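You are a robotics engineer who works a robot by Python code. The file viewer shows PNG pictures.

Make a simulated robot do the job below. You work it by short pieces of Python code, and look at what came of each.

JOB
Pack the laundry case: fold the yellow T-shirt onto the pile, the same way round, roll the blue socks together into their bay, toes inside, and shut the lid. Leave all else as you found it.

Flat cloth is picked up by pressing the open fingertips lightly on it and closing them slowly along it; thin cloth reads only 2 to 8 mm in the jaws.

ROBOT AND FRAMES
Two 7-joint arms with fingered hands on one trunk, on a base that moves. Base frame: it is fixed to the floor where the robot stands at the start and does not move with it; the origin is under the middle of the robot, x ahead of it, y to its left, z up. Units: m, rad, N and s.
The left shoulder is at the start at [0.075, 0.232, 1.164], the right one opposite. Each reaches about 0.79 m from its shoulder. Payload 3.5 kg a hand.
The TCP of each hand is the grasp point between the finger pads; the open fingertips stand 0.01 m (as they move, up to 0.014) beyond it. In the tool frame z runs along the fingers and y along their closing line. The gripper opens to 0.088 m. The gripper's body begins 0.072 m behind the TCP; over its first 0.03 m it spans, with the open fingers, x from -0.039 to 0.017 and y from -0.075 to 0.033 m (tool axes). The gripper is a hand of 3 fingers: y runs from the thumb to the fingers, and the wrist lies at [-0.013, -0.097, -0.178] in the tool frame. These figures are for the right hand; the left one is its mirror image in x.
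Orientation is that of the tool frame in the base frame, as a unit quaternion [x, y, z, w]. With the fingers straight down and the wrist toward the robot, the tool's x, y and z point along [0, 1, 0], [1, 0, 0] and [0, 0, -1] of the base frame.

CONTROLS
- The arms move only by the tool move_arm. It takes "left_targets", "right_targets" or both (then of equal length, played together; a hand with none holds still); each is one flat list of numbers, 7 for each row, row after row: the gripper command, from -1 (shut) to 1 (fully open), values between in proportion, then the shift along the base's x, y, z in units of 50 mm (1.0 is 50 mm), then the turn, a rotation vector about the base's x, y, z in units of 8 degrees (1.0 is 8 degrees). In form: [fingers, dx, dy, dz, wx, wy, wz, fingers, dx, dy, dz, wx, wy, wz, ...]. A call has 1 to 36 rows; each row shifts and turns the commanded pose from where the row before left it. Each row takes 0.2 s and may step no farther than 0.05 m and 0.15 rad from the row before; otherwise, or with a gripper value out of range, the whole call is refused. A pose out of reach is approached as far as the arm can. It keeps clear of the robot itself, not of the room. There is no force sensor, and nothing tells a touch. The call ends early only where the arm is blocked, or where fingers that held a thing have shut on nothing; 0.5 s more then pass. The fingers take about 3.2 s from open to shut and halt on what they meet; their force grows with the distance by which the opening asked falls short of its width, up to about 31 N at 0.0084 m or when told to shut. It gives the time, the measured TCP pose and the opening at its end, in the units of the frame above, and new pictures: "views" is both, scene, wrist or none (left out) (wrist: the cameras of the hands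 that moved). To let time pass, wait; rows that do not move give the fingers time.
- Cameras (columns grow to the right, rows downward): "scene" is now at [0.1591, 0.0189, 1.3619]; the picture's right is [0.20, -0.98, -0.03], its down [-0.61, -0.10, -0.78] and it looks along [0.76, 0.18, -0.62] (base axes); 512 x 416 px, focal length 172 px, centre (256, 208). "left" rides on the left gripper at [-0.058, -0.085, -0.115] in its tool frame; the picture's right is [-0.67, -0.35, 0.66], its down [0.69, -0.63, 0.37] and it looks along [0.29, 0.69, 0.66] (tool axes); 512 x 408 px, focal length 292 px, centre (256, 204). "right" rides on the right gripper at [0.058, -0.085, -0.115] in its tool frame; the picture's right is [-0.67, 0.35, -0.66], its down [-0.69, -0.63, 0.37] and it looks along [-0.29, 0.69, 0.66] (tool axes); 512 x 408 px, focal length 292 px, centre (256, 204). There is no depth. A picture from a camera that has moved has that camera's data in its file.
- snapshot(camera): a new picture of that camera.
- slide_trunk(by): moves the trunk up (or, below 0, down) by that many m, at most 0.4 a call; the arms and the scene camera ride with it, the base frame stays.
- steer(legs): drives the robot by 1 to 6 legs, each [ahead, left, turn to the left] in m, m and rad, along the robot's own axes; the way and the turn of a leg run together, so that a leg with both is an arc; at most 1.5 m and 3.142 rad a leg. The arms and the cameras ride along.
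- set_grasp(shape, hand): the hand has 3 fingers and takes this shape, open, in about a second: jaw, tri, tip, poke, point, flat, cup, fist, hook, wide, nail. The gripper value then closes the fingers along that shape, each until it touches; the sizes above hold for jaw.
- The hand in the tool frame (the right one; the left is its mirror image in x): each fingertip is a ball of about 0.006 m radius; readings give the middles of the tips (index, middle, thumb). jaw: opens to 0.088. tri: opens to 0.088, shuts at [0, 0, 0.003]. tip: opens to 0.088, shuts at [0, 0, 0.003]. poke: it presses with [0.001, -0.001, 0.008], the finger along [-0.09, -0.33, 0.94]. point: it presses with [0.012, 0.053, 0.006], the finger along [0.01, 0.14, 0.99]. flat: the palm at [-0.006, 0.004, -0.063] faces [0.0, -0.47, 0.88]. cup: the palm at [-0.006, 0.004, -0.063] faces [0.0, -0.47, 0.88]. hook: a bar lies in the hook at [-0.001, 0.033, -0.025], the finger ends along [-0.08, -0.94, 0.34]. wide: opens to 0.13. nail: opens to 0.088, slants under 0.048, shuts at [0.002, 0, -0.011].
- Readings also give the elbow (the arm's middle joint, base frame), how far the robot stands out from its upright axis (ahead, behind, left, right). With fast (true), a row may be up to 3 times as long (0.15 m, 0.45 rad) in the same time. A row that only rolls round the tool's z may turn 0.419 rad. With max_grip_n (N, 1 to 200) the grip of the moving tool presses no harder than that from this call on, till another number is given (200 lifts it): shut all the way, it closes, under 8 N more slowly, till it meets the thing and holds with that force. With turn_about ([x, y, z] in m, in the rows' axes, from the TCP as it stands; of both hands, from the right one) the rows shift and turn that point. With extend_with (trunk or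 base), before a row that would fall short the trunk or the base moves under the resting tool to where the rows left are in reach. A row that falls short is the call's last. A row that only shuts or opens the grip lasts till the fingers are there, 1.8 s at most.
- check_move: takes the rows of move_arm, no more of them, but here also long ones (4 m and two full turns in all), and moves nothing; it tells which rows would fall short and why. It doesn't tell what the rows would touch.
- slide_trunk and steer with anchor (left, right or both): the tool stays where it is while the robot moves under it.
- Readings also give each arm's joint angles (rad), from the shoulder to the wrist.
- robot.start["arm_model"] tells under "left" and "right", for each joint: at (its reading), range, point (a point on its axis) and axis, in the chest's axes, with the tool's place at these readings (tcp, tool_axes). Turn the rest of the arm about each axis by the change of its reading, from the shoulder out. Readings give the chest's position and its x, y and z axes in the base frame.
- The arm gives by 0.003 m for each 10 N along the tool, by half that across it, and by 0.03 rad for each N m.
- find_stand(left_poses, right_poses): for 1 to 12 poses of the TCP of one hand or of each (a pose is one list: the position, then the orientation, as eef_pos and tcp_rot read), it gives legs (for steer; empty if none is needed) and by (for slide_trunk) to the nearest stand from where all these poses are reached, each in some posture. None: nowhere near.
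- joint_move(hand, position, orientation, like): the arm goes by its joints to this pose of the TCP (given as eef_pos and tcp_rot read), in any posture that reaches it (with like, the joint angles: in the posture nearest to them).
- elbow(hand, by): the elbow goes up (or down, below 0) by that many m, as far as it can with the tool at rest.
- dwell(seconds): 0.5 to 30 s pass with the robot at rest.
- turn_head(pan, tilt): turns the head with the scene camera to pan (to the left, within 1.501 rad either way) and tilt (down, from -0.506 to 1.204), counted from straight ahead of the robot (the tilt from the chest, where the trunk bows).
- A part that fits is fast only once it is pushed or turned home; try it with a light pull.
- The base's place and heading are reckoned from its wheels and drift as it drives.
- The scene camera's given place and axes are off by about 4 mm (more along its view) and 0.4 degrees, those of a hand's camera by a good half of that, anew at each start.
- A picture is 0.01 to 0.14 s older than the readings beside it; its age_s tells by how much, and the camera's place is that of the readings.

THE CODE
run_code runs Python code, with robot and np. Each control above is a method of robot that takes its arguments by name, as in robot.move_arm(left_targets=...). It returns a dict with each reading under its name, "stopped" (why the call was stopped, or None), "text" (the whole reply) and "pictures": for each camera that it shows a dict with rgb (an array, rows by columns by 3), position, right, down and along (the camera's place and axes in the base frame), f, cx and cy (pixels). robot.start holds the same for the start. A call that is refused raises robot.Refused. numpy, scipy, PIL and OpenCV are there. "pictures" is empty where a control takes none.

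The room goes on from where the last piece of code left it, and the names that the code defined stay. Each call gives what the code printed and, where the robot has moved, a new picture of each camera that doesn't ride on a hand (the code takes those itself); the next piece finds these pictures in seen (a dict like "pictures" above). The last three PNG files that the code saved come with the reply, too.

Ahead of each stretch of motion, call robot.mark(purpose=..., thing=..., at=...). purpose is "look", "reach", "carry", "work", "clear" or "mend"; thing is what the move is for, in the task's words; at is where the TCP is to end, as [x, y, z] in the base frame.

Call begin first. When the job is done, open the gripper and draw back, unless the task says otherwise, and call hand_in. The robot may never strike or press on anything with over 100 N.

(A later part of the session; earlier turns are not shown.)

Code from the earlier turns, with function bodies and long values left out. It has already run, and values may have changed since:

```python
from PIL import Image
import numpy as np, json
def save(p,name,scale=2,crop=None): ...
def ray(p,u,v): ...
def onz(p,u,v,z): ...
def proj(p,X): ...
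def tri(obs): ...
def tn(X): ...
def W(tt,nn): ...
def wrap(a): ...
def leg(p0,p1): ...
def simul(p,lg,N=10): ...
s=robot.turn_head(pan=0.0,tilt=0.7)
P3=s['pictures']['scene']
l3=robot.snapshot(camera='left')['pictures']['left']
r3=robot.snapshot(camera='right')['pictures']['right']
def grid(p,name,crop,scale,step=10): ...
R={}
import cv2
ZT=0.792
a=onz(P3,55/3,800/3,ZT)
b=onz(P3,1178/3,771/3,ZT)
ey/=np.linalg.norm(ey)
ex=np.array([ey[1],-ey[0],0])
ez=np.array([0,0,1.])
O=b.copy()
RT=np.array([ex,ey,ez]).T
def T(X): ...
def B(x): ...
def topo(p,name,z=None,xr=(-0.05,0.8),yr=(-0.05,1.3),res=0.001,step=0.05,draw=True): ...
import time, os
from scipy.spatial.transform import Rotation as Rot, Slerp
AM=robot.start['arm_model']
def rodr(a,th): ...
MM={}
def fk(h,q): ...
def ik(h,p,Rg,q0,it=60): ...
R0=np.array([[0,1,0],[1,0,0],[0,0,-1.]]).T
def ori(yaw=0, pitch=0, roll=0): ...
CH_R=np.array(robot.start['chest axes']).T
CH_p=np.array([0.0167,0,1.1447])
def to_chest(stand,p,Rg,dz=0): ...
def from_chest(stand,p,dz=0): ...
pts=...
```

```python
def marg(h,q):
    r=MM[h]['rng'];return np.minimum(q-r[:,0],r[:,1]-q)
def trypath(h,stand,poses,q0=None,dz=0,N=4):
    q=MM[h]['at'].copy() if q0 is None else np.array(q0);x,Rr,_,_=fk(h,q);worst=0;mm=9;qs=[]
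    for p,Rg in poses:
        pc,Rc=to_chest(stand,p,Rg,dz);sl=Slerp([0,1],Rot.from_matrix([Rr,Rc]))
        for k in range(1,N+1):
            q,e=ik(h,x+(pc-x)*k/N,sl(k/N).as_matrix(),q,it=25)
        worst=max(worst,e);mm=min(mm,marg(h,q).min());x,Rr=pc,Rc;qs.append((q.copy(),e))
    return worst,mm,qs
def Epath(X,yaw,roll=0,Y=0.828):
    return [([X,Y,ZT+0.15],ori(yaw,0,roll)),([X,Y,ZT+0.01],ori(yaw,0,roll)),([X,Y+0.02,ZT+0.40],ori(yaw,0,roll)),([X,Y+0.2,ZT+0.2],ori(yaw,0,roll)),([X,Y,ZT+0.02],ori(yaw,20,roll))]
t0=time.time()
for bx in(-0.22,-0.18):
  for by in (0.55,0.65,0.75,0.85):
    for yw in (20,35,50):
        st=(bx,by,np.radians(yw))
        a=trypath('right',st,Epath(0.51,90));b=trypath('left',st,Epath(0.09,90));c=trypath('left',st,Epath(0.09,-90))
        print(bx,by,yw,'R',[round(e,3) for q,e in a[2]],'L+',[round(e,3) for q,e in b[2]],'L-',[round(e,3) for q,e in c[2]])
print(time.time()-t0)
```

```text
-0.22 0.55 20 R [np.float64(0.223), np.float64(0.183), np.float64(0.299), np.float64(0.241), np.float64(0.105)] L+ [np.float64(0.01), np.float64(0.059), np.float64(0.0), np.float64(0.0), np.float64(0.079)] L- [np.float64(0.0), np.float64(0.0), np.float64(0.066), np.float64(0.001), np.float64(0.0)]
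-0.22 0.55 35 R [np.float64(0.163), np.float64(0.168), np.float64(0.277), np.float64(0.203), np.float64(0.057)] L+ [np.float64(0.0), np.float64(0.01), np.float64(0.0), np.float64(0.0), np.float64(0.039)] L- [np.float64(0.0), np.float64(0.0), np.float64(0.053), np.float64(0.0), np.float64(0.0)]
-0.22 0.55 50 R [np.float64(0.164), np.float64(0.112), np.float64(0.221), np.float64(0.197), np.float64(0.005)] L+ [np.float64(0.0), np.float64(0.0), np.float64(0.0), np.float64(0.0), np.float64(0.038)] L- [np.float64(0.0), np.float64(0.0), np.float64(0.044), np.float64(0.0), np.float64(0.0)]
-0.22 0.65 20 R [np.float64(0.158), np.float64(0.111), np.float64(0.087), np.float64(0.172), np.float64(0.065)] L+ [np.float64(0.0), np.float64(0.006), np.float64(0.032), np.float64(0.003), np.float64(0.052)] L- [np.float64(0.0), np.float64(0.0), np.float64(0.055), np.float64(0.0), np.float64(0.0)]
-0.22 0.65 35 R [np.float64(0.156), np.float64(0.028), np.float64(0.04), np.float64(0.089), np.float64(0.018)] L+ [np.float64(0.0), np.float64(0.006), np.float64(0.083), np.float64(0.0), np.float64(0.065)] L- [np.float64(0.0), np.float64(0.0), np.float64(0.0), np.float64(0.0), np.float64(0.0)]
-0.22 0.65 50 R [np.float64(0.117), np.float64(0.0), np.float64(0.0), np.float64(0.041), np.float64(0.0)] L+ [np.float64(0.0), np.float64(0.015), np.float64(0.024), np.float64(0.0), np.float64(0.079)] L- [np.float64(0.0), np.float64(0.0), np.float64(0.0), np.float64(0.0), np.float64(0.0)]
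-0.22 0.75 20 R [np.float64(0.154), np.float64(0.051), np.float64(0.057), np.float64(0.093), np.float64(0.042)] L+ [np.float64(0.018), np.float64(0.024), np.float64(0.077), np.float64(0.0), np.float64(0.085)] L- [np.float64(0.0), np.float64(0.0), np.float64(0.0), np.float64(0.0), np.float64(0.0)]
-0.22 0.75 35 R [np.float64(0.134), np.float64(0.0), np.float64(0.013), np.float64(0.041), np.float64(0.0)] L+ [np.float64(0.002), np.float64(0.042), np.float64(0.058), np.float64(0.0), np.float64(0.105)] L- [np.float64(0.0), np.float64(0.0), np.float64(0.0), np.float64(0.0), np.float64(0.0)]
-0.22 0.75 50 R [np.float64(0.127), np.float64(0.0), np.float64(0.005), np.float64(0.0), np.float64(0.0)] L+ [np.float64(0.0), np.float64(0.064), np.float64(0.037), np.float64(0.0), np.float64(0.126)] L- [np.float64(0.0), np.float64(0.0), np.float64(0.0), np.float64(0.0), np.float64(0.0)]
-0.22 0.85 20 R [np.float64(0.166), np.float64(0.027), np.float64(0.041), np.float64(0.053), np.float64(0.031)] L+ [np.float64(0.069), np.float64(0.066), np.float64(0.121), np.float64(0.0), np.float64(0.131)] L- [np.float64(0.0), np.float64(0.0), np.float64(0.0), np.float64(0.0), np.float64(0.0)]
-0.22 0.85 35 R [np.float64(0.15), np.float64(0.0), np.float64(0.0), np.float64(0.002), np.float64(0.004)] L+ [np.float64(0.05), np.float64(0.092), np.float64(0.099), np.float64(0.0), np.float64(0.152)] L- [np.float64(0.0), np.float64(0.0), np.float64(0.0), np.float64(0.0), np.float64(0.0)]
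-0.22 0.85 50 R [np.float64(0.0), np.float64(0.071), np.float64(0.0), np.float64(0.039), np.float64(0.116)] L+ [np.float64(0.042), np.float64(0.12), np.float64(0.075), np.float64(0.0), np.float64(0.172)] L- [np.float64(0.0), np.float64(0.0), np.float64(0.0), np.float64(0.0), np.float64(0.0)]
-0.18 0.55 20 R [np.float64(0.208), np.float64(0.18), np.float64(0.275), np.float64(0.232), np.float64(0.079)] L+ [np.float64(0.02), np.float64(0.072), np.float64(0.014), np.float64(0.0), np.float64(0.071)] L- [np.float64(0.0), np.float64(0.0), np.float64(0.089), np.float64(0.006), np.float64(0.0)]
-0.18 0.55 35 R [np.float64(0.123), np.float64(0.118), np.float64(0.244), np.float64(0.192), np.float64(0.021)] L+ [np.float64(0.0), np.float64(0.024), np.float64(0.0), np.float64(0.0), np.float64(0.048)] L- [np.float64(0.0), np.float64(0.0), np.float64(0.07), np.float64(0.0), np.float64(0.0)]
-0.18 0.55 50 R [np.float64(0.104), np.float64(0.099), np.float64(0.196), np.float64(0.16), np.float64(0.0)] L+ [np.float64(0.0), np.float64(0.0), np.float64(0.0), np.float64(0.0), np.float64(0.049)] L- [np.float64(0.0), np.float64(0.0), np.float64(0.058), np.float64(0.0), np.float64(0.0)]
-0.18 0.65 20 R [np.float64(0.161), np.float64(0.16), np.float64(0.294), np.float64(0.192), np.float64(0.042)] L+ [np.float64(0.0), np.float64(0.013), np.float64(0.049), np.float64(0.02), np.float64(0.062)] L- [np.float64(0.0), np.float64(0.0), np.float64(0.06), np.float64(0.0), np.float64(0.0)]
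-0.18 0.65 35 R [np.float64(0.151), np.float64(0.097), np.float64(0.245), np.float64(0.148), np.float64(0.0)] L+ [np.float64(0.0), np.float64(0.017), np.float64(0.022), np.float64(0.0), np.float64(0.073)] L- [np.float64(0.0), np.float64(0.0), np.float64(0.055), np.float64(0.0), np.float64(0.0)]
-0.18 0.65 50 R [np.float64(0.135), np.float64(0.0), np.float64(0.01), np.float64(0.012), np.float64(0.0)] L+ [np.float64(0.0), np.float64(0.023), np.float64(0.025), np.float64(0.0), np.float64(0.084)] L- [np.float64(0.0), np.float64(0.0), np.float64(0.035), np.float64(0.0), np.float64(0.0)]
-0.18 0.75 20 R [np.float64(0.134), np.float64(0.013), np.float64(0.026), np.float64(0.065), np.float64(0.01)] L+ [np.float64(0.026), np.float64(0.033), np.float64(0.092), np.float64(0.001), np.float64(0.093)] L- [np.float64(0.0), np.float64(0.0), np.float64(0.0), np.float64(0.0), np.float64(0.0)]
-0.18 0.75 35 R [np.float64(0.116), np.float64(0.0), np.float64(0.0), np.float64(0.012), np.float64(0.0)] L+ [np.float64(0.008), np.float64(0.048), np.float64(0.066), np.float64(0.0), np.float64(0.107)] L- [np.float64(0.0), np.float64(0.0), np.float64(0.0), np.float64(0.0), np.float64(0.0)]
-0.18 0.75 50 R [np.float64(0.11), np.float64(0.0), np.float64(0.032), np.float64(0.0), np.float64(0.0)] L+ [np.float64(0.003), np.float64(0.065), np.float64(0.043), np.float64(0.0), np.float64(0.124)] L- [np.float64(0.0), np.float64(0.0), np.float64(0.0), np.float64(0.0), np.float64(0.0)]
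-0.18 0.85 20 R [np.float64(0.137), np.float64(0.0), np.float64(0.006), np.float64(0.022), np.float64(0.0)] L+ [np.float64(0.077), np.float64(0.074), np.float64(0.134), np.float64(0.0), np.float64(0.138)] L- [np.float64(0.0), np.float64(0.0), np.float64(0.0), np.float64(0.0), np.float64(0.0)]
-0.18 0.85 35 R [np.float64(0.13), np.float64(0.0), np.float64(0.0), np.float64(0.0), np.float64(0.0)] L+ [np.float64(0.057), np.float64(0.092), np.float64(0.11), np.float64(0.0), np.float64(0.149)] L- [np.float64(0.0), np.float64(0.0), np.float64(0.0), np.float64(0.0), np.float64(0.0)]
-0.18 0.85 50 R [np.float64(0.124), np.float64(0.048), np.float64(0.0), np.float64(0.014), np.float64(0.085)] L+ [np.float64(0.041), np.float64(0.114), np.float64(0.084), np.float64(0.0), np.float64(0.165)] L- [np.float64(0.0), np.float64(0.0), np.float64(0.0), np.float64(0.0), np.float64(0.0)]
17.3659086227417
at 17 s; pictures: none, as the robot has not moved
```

```python
def sp1(a,p,q):
    pp=p-a*(a@p);qq=q-a*(a@q);return np.arctan2(a@np.cross(pp,qq),pp@qq)
def sp2(a1,a2,p,q):
    c=a1@a2;al=(c*(a2@p)-a1@q)/(c*c-1);be=(c*(a1@q)-a2@p)/(c*c-1);cr=np.cross(a1,a2)
    g2=(p@p-al*al-be*be-2*al*be*c)/(cr@cr)
    if g2<0:return []
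    out=[]
    for g in(np.sqrt(g2),-np.sqrt(g2)):
        z=al*a1+be*a2+g*cr;out.append((sp1(a1,z,q),sp1(a2,p,z)))
    return out
def sph(a1,a2,a3,Rg):
    out=[]
    for t1,t2 in sp2(a1,a2,a3,Rg@a3):
        R3=(rodr(a1,t1)@rodr(a2,t2)).T@Rg;v=np.cross(a3,a2);out.append((t1,t2,sp1(a3,v,R3@v)))
    return out
def fit(q,lo,hi):
    for k in(0,-1,1):
        x=q+2*np.pi*k
        if lo<=x<=hi:return x
    return None
def frame(u,v):
    u=u/np.linalg.norm(u);w=np.cross(u,v);w/=np.linalg.norm(w);return np.array([u,np.cross(w,u),w]).T
def aik(h,p,Rg,psis=np.radians(np.arange(-30,151,10))):
    m=MM[h];S=m['pt'][1];E=m['pt'][3];Wc=m['pt'][5];ax=m['ax']
    w=p+Rg@(m['R'].T@(Wc-m['tcp']));d=np.linalg.norm(w-S);L1=np.linalg.norm(E-S);L2=np.linalg.norm(Wc-E)
    c=(d*d-L1*L1-L2*L2)/(2*L1*L2)
    if c>np.cos(0.04):return [],d
    b0=np.arccos((E-S)@(Wc-E)/L1/L2);b=np.arccos(c);d4=b-b0;q4=m['at'][3]+d4
    if q4>m['rng'][3,1]:return [],d
    R4=rodr(ax[3],d4);w0=E+R4@(Wc-E);F0=frame(w0-S,E-S);u=(w-S)/d
    dn=np.array([0,0,-1.]);dn=dn-u*(u@dn);dn/=np.linalg.norm(dn);side=np.cross(u,dn)*(1 if h=='left' else -1)
    sols=[]
    for ps in psis:
        Rs=frame(w-S,dn*np.cos(ps)+side*np.sin(ps))@F0.T
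        Rw=(Rs@R4).T@Rg@m['R'].T
        for a in sph(ax[0],ax[1],ax[2],Rs):
            qa=[fit(m['at'][i]+a[i],*m['rng'][i]) for i in range(3)]
            if None in qa:continue
            for bb in sph(ax[4],ax[5],ax[6],Rw):
                qb=[fit(m['at'][4+i]+bb[i],*m['rng'][4+i]) for i in range(3)]
                if None in qb:continue
                sols.append((np.degrees(ps),np.array(qa+[q4]+qb)))
    return sols,d
for h in MM:
    x,Rr,_,_=fk(h,MM[h]['at']);so,d=aik(h,x,Rr)
    print(h,d)
    for ps,q in so: print(round(ps),q.round(2),np.linalg.norm(fk(h,q)[0]-x).round(4),fk(h,q)[2][3].round(2))
def summ(h,st,p,Rg,dz=0):
    so,d=aik(h,*to_chest(st,p,Rg,dz));out='d%.2f'%d
    for sg in(1,-1):
        ss=[(ps,q) for ps,q in so if np.sign(q[5])==sg and marg(h,q).min()>0.08]
        out+=' %s[%s]'%('+' if sg>0 else '-',('%d..%d'%(round(min(a for a,_ in ss)),round(max(a for a,_ in ss))) if ss else ''))
    return out
for st in[(-0.2,0.72,np.radians(45)),(-0.2,0.8,np.radians(30)),(-0.2,0.62,np.radians(60))]:
    print(st)
    for h,X,yaw,roll in[('right',0.51,90,0),('right',0.51,90,-20),('left',0.09,90,0),('left',0.09,-90,0)]:
        print(h,yaw,roll,' | '.join(summ(h,st,p,Rg) for p,Rg in Epath(X,yaw,roll)))
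```

```text
left 0.3663010373995684
70 [ 1.65  1.16 -0.51  2.    2.56 -2.65  2.21] 0.0073 [0.26 0.43 0.13]
80 [ 1.79  1.28 -0.71  2.    2.41 -2.34  1.98] 0.0046 [0.23 0.44 0.15]
80 [ 1.79  1.28 -0.71  2.   -2.47  2.34 -2.9 ] 0.0047 [0.23 0.44 0.15]
90 [ 1.99  1.37 -0.99  2.    2.34 -2.09  1.82] 0.0005 [0.2  0.45 0.18]
90 [ 1.99  1.37 -0.99  2.   -2.22  2.09 -2.75] 0.0006 [0.2  0.45 0.18]
90 [-1.15  2.37  2.15  2.    2.34 -2.09  1.82] 0.0399 [0.16 0.45 0.17]
90 [-1.15  2.37  2.15  2.   -2.22  2.09 -2.75] 0.0398 [0.16 0.45 0.17]
100 [ 2.29  1.43 -1.35  2.    2.32 -1.88  1.69] 0.0053 [0.16 0.45 0.21]
100 [ 2.29  1.43 -1.35  2.   -2.02  1.88 -2.65] 0.0052 [0.16 0.45 0.21]
100 [-0.86  2.32  1.79  2.    2.32 -1.88  1.69] 0.0395 [0.13 0.46 0.19]
100 [-0.86  2.32  1.79  2.   -2.02  1.88 -2.65] 0.0395 [0.13 0.46 0.19]
110 [ 2.62  1.43 -1.75  2.    2.32 -1.68  1.57] 0.0119 [0.13 0.44 0.24]
110 [ 2.62  1.43 -1.75  2.   -1.84  1.68 -2.58] 0.0117 [0.13 0.44 0.24]
110 [-0.52  2.31  1.39  2.    2.32 -1.68  1.57] 0.0381 [0.11 0.45 0.21]
110 [-0.52  2.31  1.39  2.   -1.84  1.68 -2.58] 0.0381 [0.11 0.45 0.21]
120 [ 2.92  1.38 -2.12  2.    2.34 -1.49  1.45] 0.0174 [0.09 0.42 0.26]
120 [ 2.92  1.38 -2.12  2.   -1.66  1.49 -2.55] 0.0172 [0.09 0.42 0.26]
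120 [-0.22  2.36  1.02  2.    2.34 -1.49  1.45] 0.0359 [0.08 0.44 0.23]
120 [-0.22  2.36  1.02  2.   -1.66  1.49 -2.55] 0.036 [0.08 0.44 0.23]
130 [-0.01  2.46  0.74  2.    2.39 -1.32  1.33] 0.0338 [0.06 0.42 0.25]
130 [-0.01  2.46  0.74  2.   -1.49  1.32 -2.55] 0.0339 [0.06 0.42 0.25]
right 0.33778684106992685
90 [ 1.98  1.28 -0.75  2.12  2.69 -2.46  2.28] 0.0046 [ 0.21 -0.43  0.19]
90 [ 1.98  1.28 -0.75  2.12 -2.36  2.46 -2.77] 0.0046 [ 0.21 -0.43  0.19]
100 [ 2.2   1.37 -1.03  2.12  2.58 -2.19  2.06] 0.0002 [ 0.18 -0.44  0.21]
100 [ 2.2   1.37 -1.03  2.12 -2.1   2.19 -2.62] 0.0002 [ 0.18 -0.44  0.21]
100 [-0.94  2.37  2.11  2.12  2.58 -2.19  2.06] 0.0398 [ 0.14 -0.45  0.19]
100 [-0.94  2.37  2.11  2.12 -2.1   2.19 -2.62] 0.0398 [ 0.14 -0.45  0.19]
110 [ 2.51  1.43 -1.4   2.12  2.52 -1.96  1.89] 0.0059 [ 0.14 -0.44  0.23]
110 [ 2.51  1.43 -1.4   2.12 -1.9   1.96 -2.53] 0.006 [ 0.14 -0.44  0.23]
110 [-0.63  2.31  1.74  2.12  2.52 -1.96  1.89] 0.0393 [ 0.11 -0.45  0.2 ]
110 [-0.63  2.31  1.74  2.12 -1.9   1.96 -2.53] 0.0394 [ 0.11 -0.45  0.2 ]
120 [ 2.86  1.42 -1.8   2.12  2.51 -1.76  1.74] 0.0126 [ 0.09 -0.43  0.26]
120 [ 2.86  1.42 -1.8   2.12 -1.72  1.76 -2.49] 0.0127 [ 0.09 -0.43  0.26]
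120 [-0.28  2.32  1.34  2.12  2.51 -1.76  1.74] 0.0377 [ 0.08 -0.44  0.22]
120 [-0.28  2.32  1.34  2.12 -1.72  1.76 -2.49] 0.0377 [ 0.08 -0.44  0.22]
130 [ 0.01  2.38  0.98  2.12  2.52 -1.57  1.59] 0.0354 [ 0.05 -0.43  0.24]
130 [ 0.01  2.38  0.98  2.12 -1.55  1.57 -2.48] 0.0355 [ 0.05 -0.43  0.24]
140 [ 0.23  2.48  0.71  2.12  2.56 -1.4   1.45] 0.0333 [ 0.02 -0.41  0.25]
140 [ 0.23  2.48  0.71  2.12 -1.38  1.4  -2.5 ] 0.0333 [ 0.02 -0.41  0.25]
(-0.2, 0.72, np.float64(0.7853981633974483))
right 90 0 d0.52 +[-30..140] -[-30..110] | d0.55 +[-30..150] -[-30..150] | d0.56 +[30..120] -[0..80] | d0.60 +[] -[] | d0.56 +[0..150] -[-30..150]
right 90 -20 d0.47 +[-30..140] -[-30..130] | d0.50 +[20..150] -[-30..150] | d0.51 +[0..130] -[0..110] | d0.55 +[-30..150] -[-30..130] | d0.51 +[-10..150] -[-30..150]
left 90 0 d0.44 +[110..150] -[110..150] | d0.48 +[110..130] -[90..130] | d0.48 +[140..150] -[] | d0.39 +[110..150] -[110..110] | d0.52 +[] -[]
left -90 0 d0.42 +[40..150] -[20..130] | d0.45 +[0..150] -[0..130] | d0.46 +[40..150] -[50..150] | d0.45 +[40..150] -[40..150] | d0.47 +[20..150] -[0..150]
(-0.2, 0.8, np.float64(0.5235987755982988))
right 90 0 d0.55 +[-30..140] -[-30..100] | d0.58 +[10..150] -[-30..150] | d0.59 +[] -[] | d0.62 +[] -[] | d0.59 +[-10..150] -[-30..150]
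right 90 -20 d0.49 +[-30..140] -[-30..120] | d0.53 +[20..150] -[-30..150] | d0.53 +[-30..130] -[-30..110] | d0.56 +[-30..150] -[-30..130] | d0.53 +[-10..150] -[-30..150]
left 90 0 d0.45 +[110..150] -[110..150] | d0.49 +[110..120] -[90..120] | d0.48 +[150..150] -[] | d0.35 +[110..150] -[110..140] | d0.54 +[] -[]
left -90 0 d0.37 +[40..150] -[20..140] | d0.41 +[40..150] -[0..150] | d0.42 +[40..150] -[40..110] | d0.36 +[40..150] -[40..120] | d0.42 +[10..150] -[-10..150]
(-0.2, 0.62, np.float64(1.0471975511965976))
right 90 0 d0.51 +[-30..150] -[-30..150] | d0.55 +[-30..150] -[-30..150] | d0.56 +[30..130] -[0..90] | d0.61 +[] -[] | d0.54 +[-10..150] -[-30..150]
right 90 -20 d0.46 +[-30..150] -[-30..150] | d0.49 +[20..140] -[-30..140] | d0.50 +[-10..130] -[-10..120] | d0.56 +[-30..140] -[-30..130] | d0.49 +[-10..150] -[-30..120]
left 90 0 d0.45 +[110..150] -[100..110] | d0.48 +[70..140] -[70..80] | d0.49 +[130..150] -[150..150] | d0.46 +[80..150] -[100..150] | d0.51 +[] -[]
left -90 0 d0.48 +[40..150] -[30..110] | d0.52 +[40..150] -[20..120] | d0.53 +[50..150] -[140..150] | d0.57 +[50..150] -[50..150] | d0.55 +[20..150] -[10..150]
at 17 s; pictures: none, as the robot has not moved
```

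```python
robot.mark(purpose='look',thing='the yellow T-shirt and the table edge',at=list(s['left_eef_pos']))
s=robot.turn_head(pan=-0.35,tilt=0.92)
P4=s['pictures']['scene']; save(P4,'a.png',2)
print({k:v for k,v in P4.items() if k!='rgb'}, T(P4['position']))
```

```text
{'position': array([1.3381, 0.5909, 1.3321]), 'right': array([-0.269 ,  0.9618,  0.0501]), 'down': array([ 0.8323,  0.2583, -0.4905]), 'along': array([-0.4847, -0.0902, -0.87  ]), 'f': 171.9, 'cx': 256.0, 'cy': 208.0, 'age_s': 0.028} [-0.2723  0.4533  1.3321]
at 18 s; pictures: scene, a.png
```

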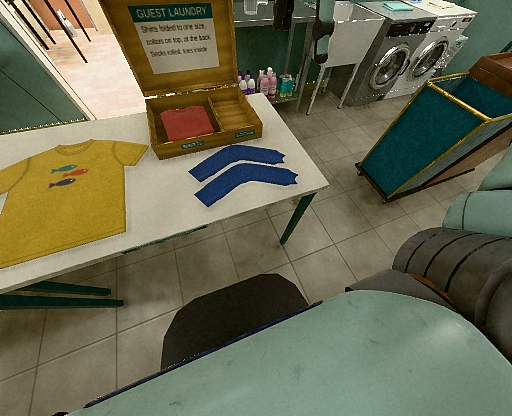

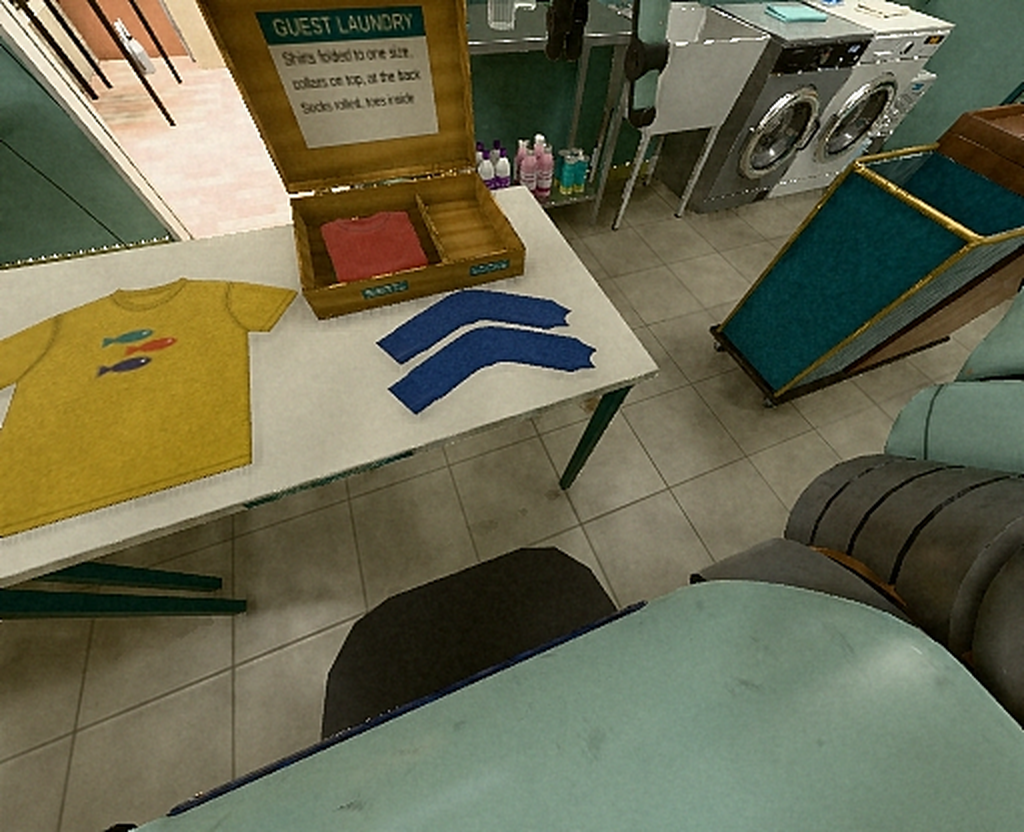

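```python
def rob(X,pose):
    c,s_=np.cos(pose[2]),np.sin(pose[2]);d=np.array(X[:2])-pose[:2];return np.array([c*d[0]+s_*d[1],-s_*d[0]+c*d[1],X[2]])
pose=np.array(s['robot x, y, heading'])
for z in(1.2,0.79,0.3,0.2):
    print(z,[rob(onz(P4,u/2,v/2,z),pose) for u,v in[(645,603),(170,810),(692,578),(555,548),(355,618),(322,735)]])
def quatB(Rg): return Rot.from_matrix(RT@Rg).as_quat().tolist()
def poseB(p,Rg): return B(p).tolist()+quatB(Rg)
for roll in (0,-20):
    fs=robot.find_stand(left_poses=[poseB(p,Rg) for p,Rg in Epath(0.09,-90)[:4]],right_poses=[poseB(p,Rg) for p,Rg in Epath(0.51,90,roll)])
    print(fs['text'])
```

```text
1.2 [array([ 0.1204, -0.077 ,  1.2   ]), array([0.1224, 0.0656, 1.2   ]), array([ 0.1214, -0.0972,  1.2   ]), array([ 0.1473, -0.0548,  1.2   ]), array([0.1497, 0.0155, 1.2   ]), array([0.1238, 0.0281, 1.2   ])]
0.79 [array([ 0.0703, -0.2319,  0.79  ]), array([0.0786, 0.3534, 0.79  ]), array([ 0.0742, -0.3148,  0.79  ]), array([ 0.1807, -0.141 ,  0.79  ]), array([0.1906, 0.1477, 0.79  ]), array([0.0843, 0.1994, 0.79  ])]
0.3 [array([ 0.0104, -0.417 ,  0.3   ]), array([0.0262, 0.6972, 0.3   ]), array([ 0.0179, -0.5749,  0.3   ]), array([ 0.2206, -0.244 ,  0.3   ]), array([0.2394, 0.3056, 0.3   ]), array([0.037, 0.404, 0.3  ])]
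0.2 [array([-0.0019, -0.4548,  0.2   ]), array([0.0155, 0.7674, 0.2   ]), array([ 0.0064, -0.6279,  0.2   ]), array([ 0.2287, -0.265 ,  0.2   ]), array([0.2494, 0.3379, 0.2   ]), array([0.0274, 0.4458, 0.2   ])]
legs: None
by: None
legs: [[0.225, 0.375, 0.0], [0.0, 0.0, 0.524]]
by: -0.1
at 18 s; pictures: scene
```

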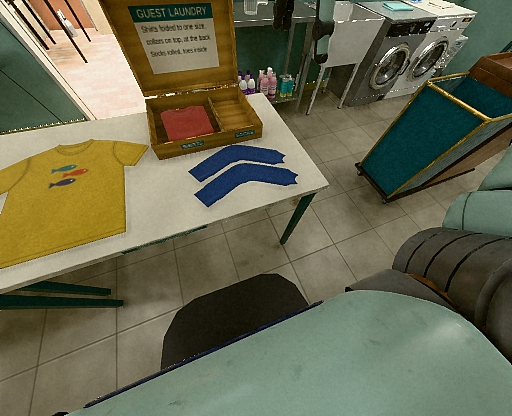

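```python
TH=np.arctan2(ex[1],ex[0])
def standT(s): 
    p=s['robot x, y, heading'];return np.array([*T([p[0],p[1],0])[:2],wrap(p[2]-TH)])
def cur(s,h): return T(s[h+'_eef_pos']),RT.T@Rot.from_quat(s[h+'_tcp_rot']).as_matrix()
def mkrows(p0,R0_,seq):
    rows=[]
    for g,p,Rg in seq:
        dp=RT@(np.array(p)-p0);dw=RT@Rot.from_matrix(Rg@R0_.T).as_rotvec()
        rows+=[float(g),*(dp/0.05).tolist(),*(np.degrees(dw)/8).tolist()];p0=np.array(p);R0_=Rg
    return rows
def virt(st,now,p,Rg):
    Ra=Rot.from_euler('z',now[2]-st[2]).as_matrix()
    return Ra@(np.array(p)-[st[0],st[1],0])+[now[0],now[1],0],Ra@Rg
def vcheck(st,L,Rr):
    now=standT(s);kw={}
    for h,ps in(('left',L),('right',Rr)):
        if ps is None: continue
        kw[h+'_targets']=mkrows(*cur(s,h),[(1,*virt(st,now,p,Rg)) for p,Rg in ps])
    return robot.check_move(**kw)
def Ep(X,yaw,tilt,roll=0,Y=0.828,dx=-0.02):
    return [([X,Y,ZT+0.12],ori(yaw)),([X,Y,ZT+0.01],ori(yaw)),([X+dx,Y+0.02,ZT+0.40],ori(yaw,0,roll)),([X+dx,Y+0.2,ZT+0.2],ori(yaw,0,roll)),([X+dx,Y,ZT+0.02],ori(yaw,tilt,roll))]
for st in[(-0.2,0.76,np.radians(45)),(-0.2,0.82,np.radians(35)),(-0.2,0.72,np.radians(50))]:
    c=vcheck(st,Ep(0.09,-90,-20),Ep(0.51,90,20,-10));print(st,c['text'],'\n')
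print(c.keys())
```

```text
(-0.2, 0.76, np.float64(0.7853981633974483)) right hand would fall short: row 1, 2, 3, 4, 5 (row 1: joint 7 at its end (1 is at the shoulder); short by 0.267 m and 0.436 rad; another posture of the arm reaches the last pose; with extend_with the robot looks for a place from which the rows are in reach)
left fingertips at the last pose, as now bent (base frame): [[1.201, 0.67, 0.795], [1.187, 0.673, 0.794], [1.181, 0.579, 0.83]]
right fingertips at the last pose, as now bent (base frame): [[0.771, 0.646, 0.828], [0.757, 0.648, 0.829], [0.781, 0.739, 0.795]] 

(-0.2, 0.82, np.float64(0.6108652381980153)) right hand would fall short: row 1, 2, 3, 4, 5 (row 1: joint 7 at its end (1 is at the shoulder); short by 0.267 m and 0.559 rad; another posture of the arm reaches the last pose; with extend_with the robot looks for a place from which the rows are in reach)
left fingertips at the last pose, as now bent (base frame): [[1.2, 0.683, 0.795], [1.186, 0.684, 0.794], [1.197, 0.591, 0.83]]
right fingertips at the last pose, as now bent (base frame): [[0.781, 0.585, 0.828], [0.767, 0.585, 0.829], [0.775, 0.679, 0.795]] 

(-0.2, 0.72, np.float64(0.8726646259971648)) right hand would fall short: row 1, 2, 3, 4, 5 (row 1: joint 3, 7 at its end (1 is at the shoulder); short by 0.251 m and 0.367 rad; another posture of the arm reaches the last pose; with extend_with the robot looks for a place from which the rows are in reach)
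left fingertips at the last pose, as now bent (base frame): [[1.194, 0.654, 0.795], [1.18, 0.658, 0.794], [1.166, 0.565, 0.83]]
right fingertips at the last pose, as now bent (base frame): [[0.763, 0.668, 0.828], [0.75, 0.671, 0.829], [0.782, 0.76, 0.795]] 

dict_keys(['stopped', 'text', 'right hand would fall short', 'left fingertips at the last pose, as now bent (base frame)', 'right fingertips at the last pose, as now bent (base frame)', 'pictures'])
at 18 s; pictures: scene
```

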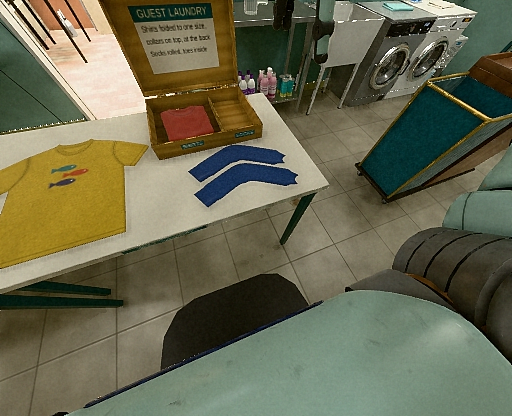

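```python
def sols(h,st,p,Rg,psis=(30,50,70,90,110),dz=0):
    pc,Rc=to_chest(st,p,Rg,dz);so,d=aik(h,pc,Rc,np.radians(psis));out=[]
    for ps,q in so:
        if q[0]<0.0 and q[1]>1.9: continue
        q2,e=ik(h,pc,Rc,q,it=20)
        if e<1e-3: out.append((round(ps),q2))
    return out,d
st=(-0.2,0.78,np.radians(42))
for p,Rg in Ep(0.51,90,20,-10):
    so,d=sols('right',st,p,Rg);print(np.round(p,2),round(d,3))
    for ps,q in so: print('  ',ps,q.round(2),from_chest(st,fk('right',q)[2][[3]]).round(2))
```

```text
[0.51 0.83 0.91] 0.525
   30 [ 0.74  0.85  0.17  1.16  1.84 -1.94 -0.31] [[0.28 0.61 1.  ]]
   30 [ 0.74  0.85  0.17  1.16 -2.57  1.95  1.57] [[0.28 0.61 1.  ]]
   50 [ 0.73  1.04 -0.12  1.16  2.01 -1.69 -0.39] [[0.28 0.58 1.04]]
   50 [ 0.73  1.03 -0.12  1.16 -2.16  1.69  1.73] [[0.28 0.58 1.04]]
   70 [ 0.8   1.21 -0.46  1.17  2.19 -1.44 -0.5 ] [[0.29 0.56 1.08]]
   70 [ 0.8   1.21 -0.46  1.17 -1.78  1.44  1.82] [[0.29 0.56 1.08]]
   90 [ 1.    1.36 -0.92  1.18  2.43 -1.21 -0.66] [[0.3  0.56 1.13]]
   90 [ 1.    1.36 -0.92  1.18 -1.38  1.21  1.82] [[0.3  0.56 1.13]]
   110 [ 1.36  1.43 -1.54  1.19  2.75 -1.02 -0.88] [[0.3  0.57 1.18]]
   110 [ 1.36  1.43 -1.54  1.19 -0.94  1.02  1.71] [[0.3  0.57 1.18]]
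[0.51 0.83 0.8 ] 0.552
   30 [ 0.67  0.74  0.14  0.98  1.68 -1.68 -0.63] [[0.26 0.62 0.97]]
   30 [ 0.67  0.74  0.14  0.98 -2.48  1.68  1.49] [[0.26 0.62 0.97]]
   50 [ 0.68  0.9  -0.18  0.98  1.89 -1.47 -0.67] [[0.27 0.6  1.  ]]
   50 [ 0.68  0.9  -0.17  0.98 -2.11  1.47  1.62] [[0.27 0.6  1.  ]]
   70 [ 0.74  1.06 -0.53  0.98  2.13 -1.26 -0.76] [[0.28 0.58 1.03]]
   70 [ 0.74  1.05 -0.52  0.98 -1.72  1.26  1.69] [[0.28 0.58 1.03]]
   90 [ 0.89  1.18 -0.95  0.99  2.41 -1.07 -0.89] [[0.3  0.58 1.07]]
   90 [ 0.88  1.18 -0.94  0.99 -1.32  1.07  1.67] [[0.3  0.58 1.07]]
   110 [ 1.11  1.24 -1.43  1.    2.76 -0.91 -1.09] [[0.31 0.59 1.11]]
   110 [ 1.11  1.24 -1.43  1.   -0.87  0.92  1.57] [[0.31 0.59 1.11]]
[0.49 0.85 1.19] 0.513
   30 [ 1.3   1.11 -0.04  1.2   2.21 -2.36  0.22] [[0.31 0.63 1.16]]
   30 [ 1.3   1.11 -0.04  1.2  -2.69  2.36  1.6 ] [[0.31 0.63 1.16]]
   50 [ 1.35  1.29 -0.36  1.21  2.29 -2.05  0.05] [[0.31 0.6  1.19]]
   50 [ 1.35  1.3  -0.37  1.21 -2.22  2.04  1.82] [[0.31 0.6  1.19]]
   70 [ 1.55  1.46 -0.83  1.22  2.43 -1.76 -0.12] [[0.29 0.57 1.23]]
   70 [ 1.56  1.46 -0.83  1.22 -1.8   1.76  1.93] [[0.29 0.57 1.23]]
   90 [ 2.03  1.54 -1.59  1.23  2.62 -1.5  -0.34] [[0.27 0.56 1.28]]
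   90 [ 2.03  1.54 -1.59  1.23 -1.39  1.5   1.93] [[0.27 0.56 1.28]]
   110 [ 2.5   1.45 -2.34  1.22 -0.96  1.3   1.83] [[0.25 0.57 1.33]]
[0.49 1.03 0.99] 0.537
   30 [ 1.17  0.63 -0.11  1.05  1.47 -1.76 -0.17] [[0.29 0.74 1.06]]
   30 [ 1.17  0.63 -0.12  1.05 -2.74  1.75  1.89] [[0.29 0.74 1.06]]
   50 [ 1.21  0.79 -0.43  1.05  1.67 -1.55 -0.17] [[0.3  0.72 1.08]]
   50 [ 1.21  0.79 -0.44  1.05 -2.38  1.55  2.06] [[0.3  0.72 1.08]]
   70 [ 1.32  0.93 -0.8   1.06  1.87 -1.33 -0.22] [[0.31 0.7  1.12]]
   70 [ 1.32  0.93 -0.8   1.06 -2.01  1.32  2.18] [[0.31 0.7  1.12]]
   90 [ 1.5   1.03 -1.22  1.07  2.1  -1.1  -0.31] [[0.31 0.69 1.17]]
   90 [ 1.5   1.03 -1.22  1.07 -1.63  1.1   2.24] [[0.31 0.69 1.17]]
   110 [ 1.72  1.05 -1.68  1.07  2.4  -0.89 -0.47] [[0.31 0.7  1.21]]
   110 [ 1.72  1.05 -1.68  1.07 -1.21  0.89  2.2 ] [[0.31 0.7  1.21]]
[0.49 0.83 0.81] 0.514
   30 [ 0.38  0.7   0.27  1.28  1.83 -1.37 -0.89] [[0.21 0.57 0.93]]
   30 [ 0.39  0.69  0.29  1.28 -2.1   1.38  1.47] [[0.21 0.57 0.93]]
   50 [ 0.35  0.9   0.    1.27  2.02 -1.11 -0.98] [[0.22 0.53 0.96]]
   50 [ 0.35  0.89  0.01  1.27 -1.73  1.12  1.56] [[0.22 0.53 0.96]]
   70 [ 0.39  1.1  -0.31  1.28  2.29 -0.86 -1.15] [[0.24 0.51 1.01]]
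   70 [ 0.39  1.09 -0.3   1.28 -1.31  0.87  1.54] [[0.24 0.51 1.01]]
   90 [ 0.54  1.28 -0.71  1.29  2.7  -0.67 -1.43] [[0.27 0.51 1.06]]
   90 [ 0.53  1.28 -0.7   1.28 -0.8   0.67  1.37] [[0.26 0.51 1.06]]
   110 [ 0.82  1.39 -1.23  1.3  -0.19  0.59  1.  ] [[0.28 0.53 1.1 ]]
at 18 s; pictures: none, as the robot has not moved
```

```python
def goto(st,**kw):
    global s
    now=standT(s);lg=leg(now,st);print('leg',np.round(lg,3))
    s=robot.steer(legs=[lg],**kw);print(s['stopped'],standT(s),np.degrees(standT(s)[2]));return s
robot.mark(purpose='reach',thing='the yellow T-shirt',at=B([0.3,0.83,1.24]).tolist())
goto((-0.21,0.78,np.radians(42)))
P5=s['pictures']['scene'];save(P5,'a.png',2);_=topo(P5,'b.png')
l5=robot.snapshot(camera='left')['pictures']['left'];r5=robot.snapshot(camera='right')['pictures']['right']
_=topo(r5,'c.png')
print(s['text'])
```

```text
leg [0.296 0.214 0.753]
None [-0.2024  0.7769  0.7076] 40.54318737711351
time: 21.2
left_eef_pos: [1.5763, -0.1805, 1.2366]
left_tcp_rot: [0.995, -0.104, -0.001, -0.002]
left_finger_gap: 0.0877
left_shape: jaw
left_fingertips: [[-0.0059, 0.0496, 0.0016], [0.0086, 0.0505, 0.0028], [-0.0004, -0.0501, 0.0002]]
left_joint angles: [2.016, 1.375, -1.021, 1.997, 2.34, -2.073, 1.81]
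left_elbow: [1.866, -0.034, 1.2979]
right_eef_pos: [1.237, -0.0368, 1.2579]
right_tcp_rot: [0.995, -0.105, 0.0, -0.003]
right_finger_gap: 0.0877
right_shape: jaw
right_fingertips: [[0.0053, 0.0502, 0.0021], [-0.0083, 0.0498, 0.0028], [0.0003, -0.0505, 0.0008]]
right_joint angles: [2.211, 1.375, -1.042, 2.117, -2.098, 2.182, -2.618]
right_elbow: [1.0, 0.167, 1.329]
trunk travel left (down, up): [-0.222, 0.233]
robot x, y, heading: [1.4767, 0.2903, -1.789]
stands out: [0.5, 0.25, 0.52, 0.5]
chest position: [1.4733, 0.2746, 1.1447]
chest axes: [[-0.2062, -0.9674, -0.1471], [0.978, -0.2084, -0.0007], [-0.03, -0.144, 0.9891]]
head pan, tilt: [-0.349, 0.92]
at 21 s; pictures: scene, a.png, b.png, c.png
```

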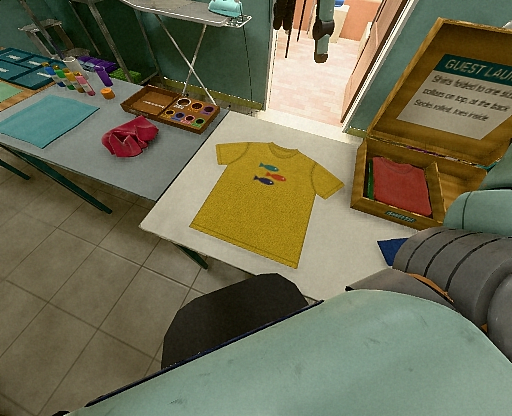

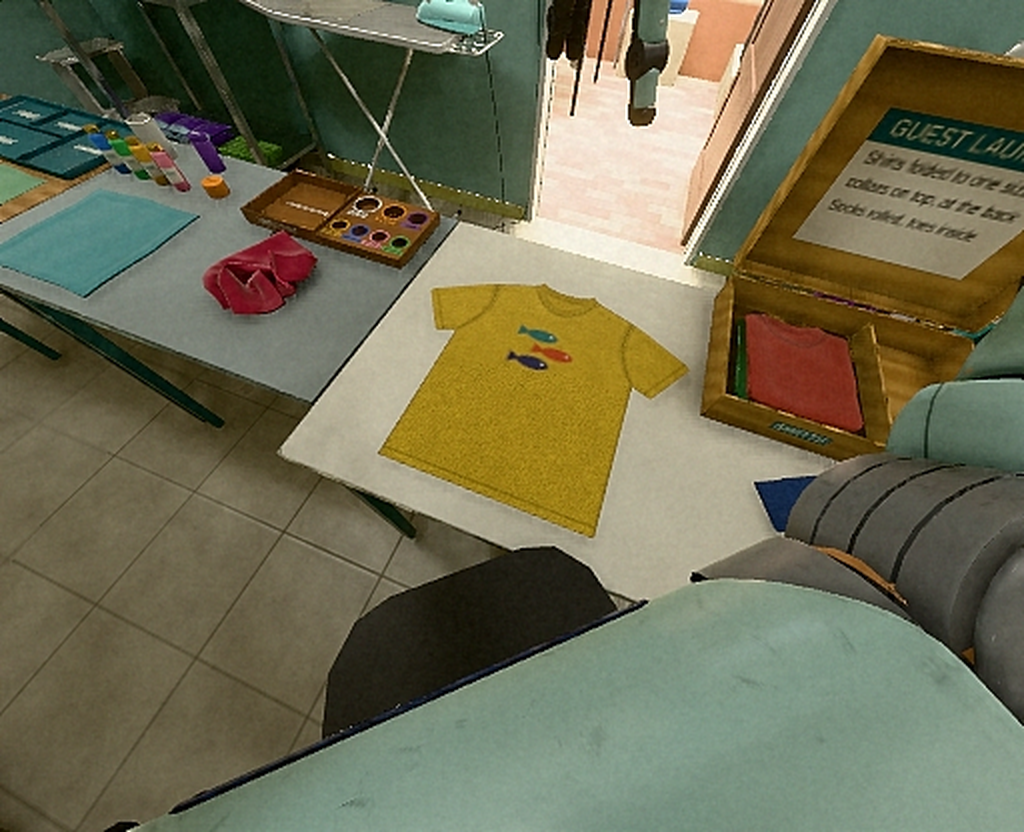

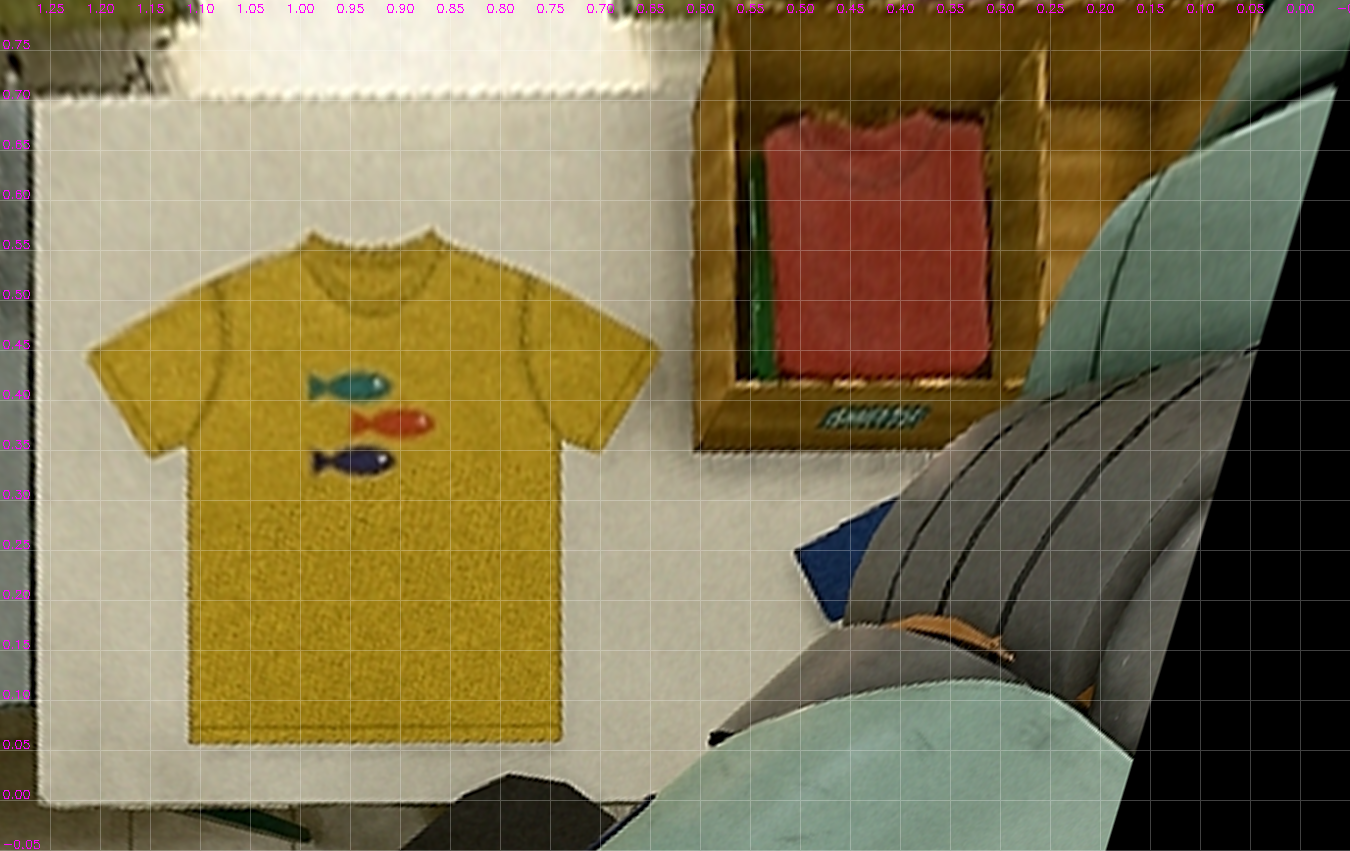

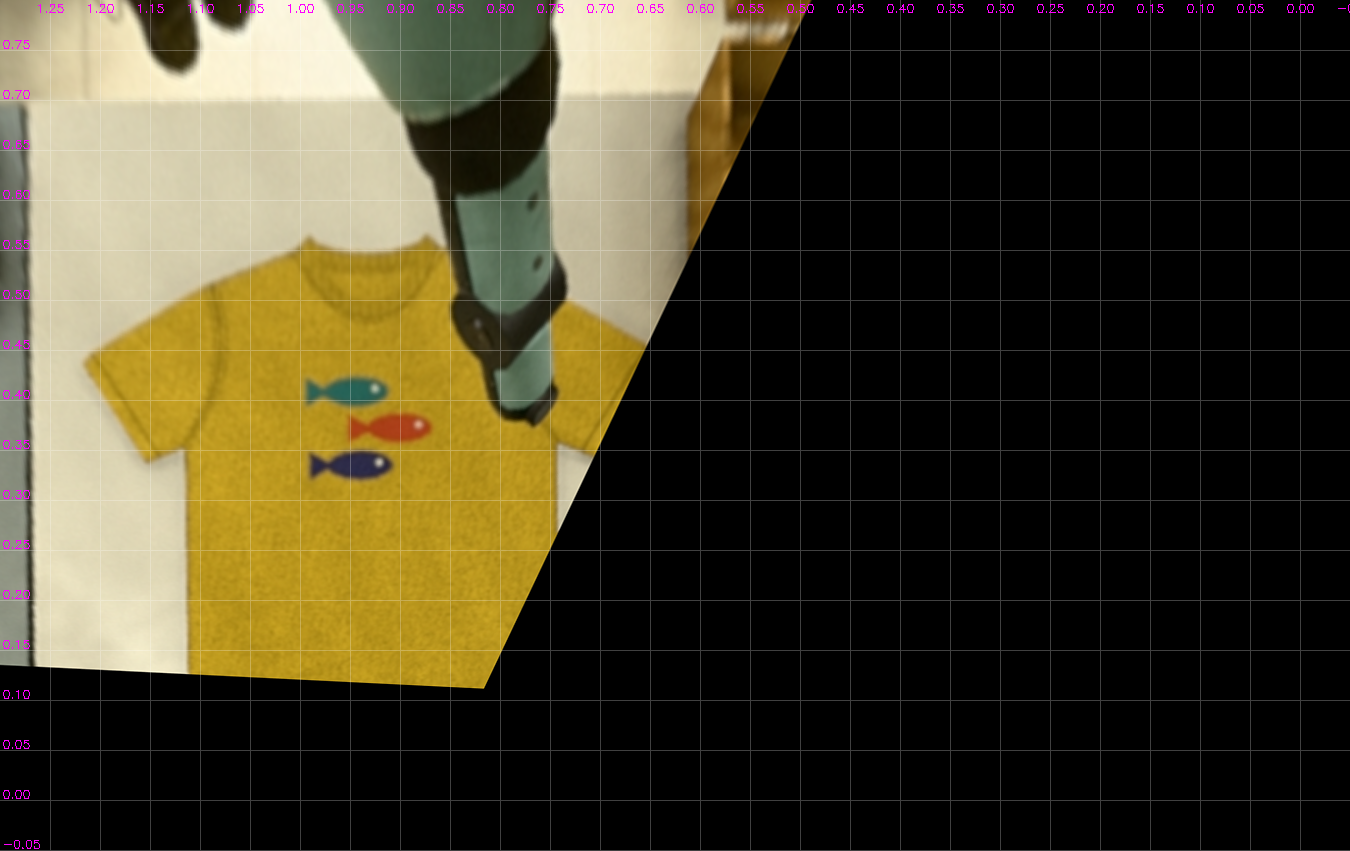

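```python
from scipy.interpolate import PchipInterpolator
CMD={};GR={'left':1.0,'right':1.0}
def sync(hs=('left','right')):
    for h in hs: CMD[h]=cur(s,h)
def g_of(w): return 2*w/0.088-1
def path(h,keys):
    # keys: (row, g, p, R); None keeps the last value
    p,Rg=CMD[h];g=GR[h];ts=[0];G=[g];Pp=[p];Rs=[Rg]
    for k in keys:
        g=g if k[1] is None else k[1];p=p if k[2] is None else np.array(k[2],float);Rg=Rg if k[3] is None else k[3]
        ts.append(k[0]);G.append(g);Pp.append(p);Rs.append(Rg)
    tt=np.arange(1,ts[-1]+1)
    Pi=PchipInterpolator(ts,np.array(Pp))(tt);Gi=np.interp(tt,ts,G);Ri=Slerp(ts,Rot.from_matrix(np.array(Rs)))(tt).as_matrix()
    return list(zip(Gi,Pi,Ri))
def show(hs=('left','right')):
    for h in hs:
        p,Rg=cur(s,h);tips=p+np.array(s[h+'_fingertips'])@Rg.T
        print(h,'p',p,'err',(p-CMD[h][0]).round(4),'rot',Rot.from_matrix(Rg@CMD[h][1].T).as_rotvec().round(3),'gap',s[h+'_finger_gap'],'q',s[h+'_joint angles'],'\n   tips',s[h+'_fingertips'],'tipz',(tips[:,2]-0.006).round(4),'elbow',T(s[h+'_elbow']).round(3))
def build(L,Rr):
    seqs={h:(k if isinstance(k,tuple) else path(h,k)) for h,k in(('left',L),('right',Rr)) if k is not None}
    seqs={h:list(q) for h,q in seqs.items()}
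    n_=max(len(q) for q in seqs.values())
    for h,q in seqs.items():
        while len(q)<n_: q.append(q[-1])
    return seqs,{h+'_targets':mkrows(*CMD[h],q) for h,q in seqs.items()}
def chk(L=None,R=None):
    seqs,kw=build(L,R)
    for k,v in kw.items():
        a=np.array(v).reshape(-1,7);print(k,len(a),'max step',(np.linalg.norm(a[:,1:4],axis=1).max()*0.05).round(3),np.radians(np.linalg.norm(a[:,4:],axis=1).max()*8).round(3))
    c=robot.check_move(**kw);txt='\n'.join(x for x in c['text'].split('\n') if 'fingertips' not in x);print(txt);return 'short' not in txt
PIC={}
def mv(L=None,R=None,views='both',quiet=False,**k2):
    global s
    seqs,kw=build(L,R)
    s=robot.move_arm(views=views,**kw,**k2);PIC.update(s['pictures'])
    for h,q in seqs.items():
        GR[h]=q[-1][0];CMD[h]=(q[-1][1],q[-1][2])
    if s['stopped']: print('STOPPED',s['stopped'])
    if not quiet: print('t',s['time'],'chest',s['chest position'][2]);show(list(seqs))
    return s
def jm(h,p,Rg,like=None):
    global s
    kw={} if like is None else dict(like=list(map(float,like)))
    s=robot.joint_move(hand=h,position=B(p).tolist(),orientation=quatB(Rg),**kw);CMD[h]=(np.array(p,float),Rg)
    print(s['stopped'],s['time']);show([h])
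sync()
st=standT(s)
pg=[0.47,0.83,ZT+0.2]
so,d=sols('right',st,pg,ori(90),psis=(60,));print(so)
like=[q for ps,q in so if q[5]<0][0]
robot.mark(purpose='reach',thing='the yellow T-shirt, right shoulder',at=B(pg).tolist())
jm('right',pg,ori(90),like)
chk(L=[(20,g_of(0.06),[0.09,0.828,ZT+0.14],ori(-90)),(26,None,[0.09,0.828,ZT+0.045],None)],R=[(18,g_of(0.06),None,None),(26,None,[0.51,0.828,ZT+0.045],None)])
```

```text
[(60, array([ 0.8076,  1.2088, -0.2451,  1.391 ,  2.1645, -1.6793, -0.1612])), (60, array([ 0.8072,  1.2072, -0.2428,  1.3908, -1.9974,  1.6814,  1.9623]))]
None 26.5
right p [0.4705 0.8303 0.9914] err [ 0.0005  0.0003 -0.0006] rot [0. 0. 0.] gap 0.088 q [0.796, 1.237, -0.251, 1.408, 2.178, -1.658, -0.164] 
   tips [[0.0053, 0.0502, 0.0021], [-0.0083, 0.0498, 0.0028], [0.0003, -0.0505, 0.0008]] tipz [0.9833 0.9826 0.9846] elbow [0.285 0.538 1.089]
left_targets 26 max step 0.037 0.114
right_targets 26 max step 0.028 0.0
every row is in reach
at 26 s; pictures: scene
```

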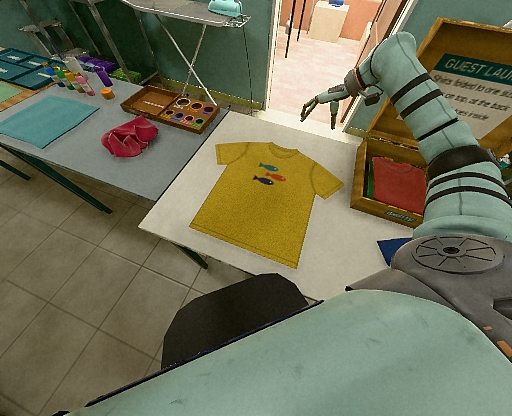

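```python
r6=robot.snapshot(camera='right')['pictures']['right']
robot.mark(purpose='reach',thing='the yellow T-shirt, right fold line at hem and shoulder',at=B([0.51,0.828,ZT+0.045]).tolist())
mv(L=[(18,g_of(0.06),[0.092,0.835,ZT+0.13],ori(-90)),(23,None,[0.092,0.827,ZT+0.045],None)],R=[(13,g_of(0.06),None,None),(23,None,[0.512,0.827,ZT+0.045],None)])
P7,l7,r7=PIC['scene'],PIC['left'],PIC['right']
save(P7,'a.png',3,(130,90,420,330));save(l7,'b.png',2);save(r7,'c.png',2)
```

```text
t 32.2 chest 1.1451
left p [0.091  0.8249 0.8392] err [-0.001  -0.0021  0.0022] rot [-0.001  0.004 -0.002] gap 0.0605 q [1.107, 0.113, -1.152, 1.693, 1.787, -1.525, -0.237] 
   tips [[-0.0052, 0.0361, 0.0028], [0.0092, 0.0359, 0.0038], [-0.0002, -0.0372, 0.0028]] tipz [0.8304 0.8294 0.8304] elbow [-0.093  1.128  0.973]
right p [0.5115 0.8266 0.8366] err [-0.0005 -0.0004 -0.0004] rot [0.    0.    0.002] gap 0.0586 q [0.735, 0.969, -0.26, 1.031, 1.963, -1.489, -0.593] 
   tips [[0.0045, 0.0359, 0.0016], [-0.0095, 0.0371, 0.0036], [0.0001, -0.037, 0.0022]] tipz [0.829  0.827  0.8284] elbow [0.274 0.582 1.019]
at 32 s; pictures: scene, a.png, b.png, c.png
```

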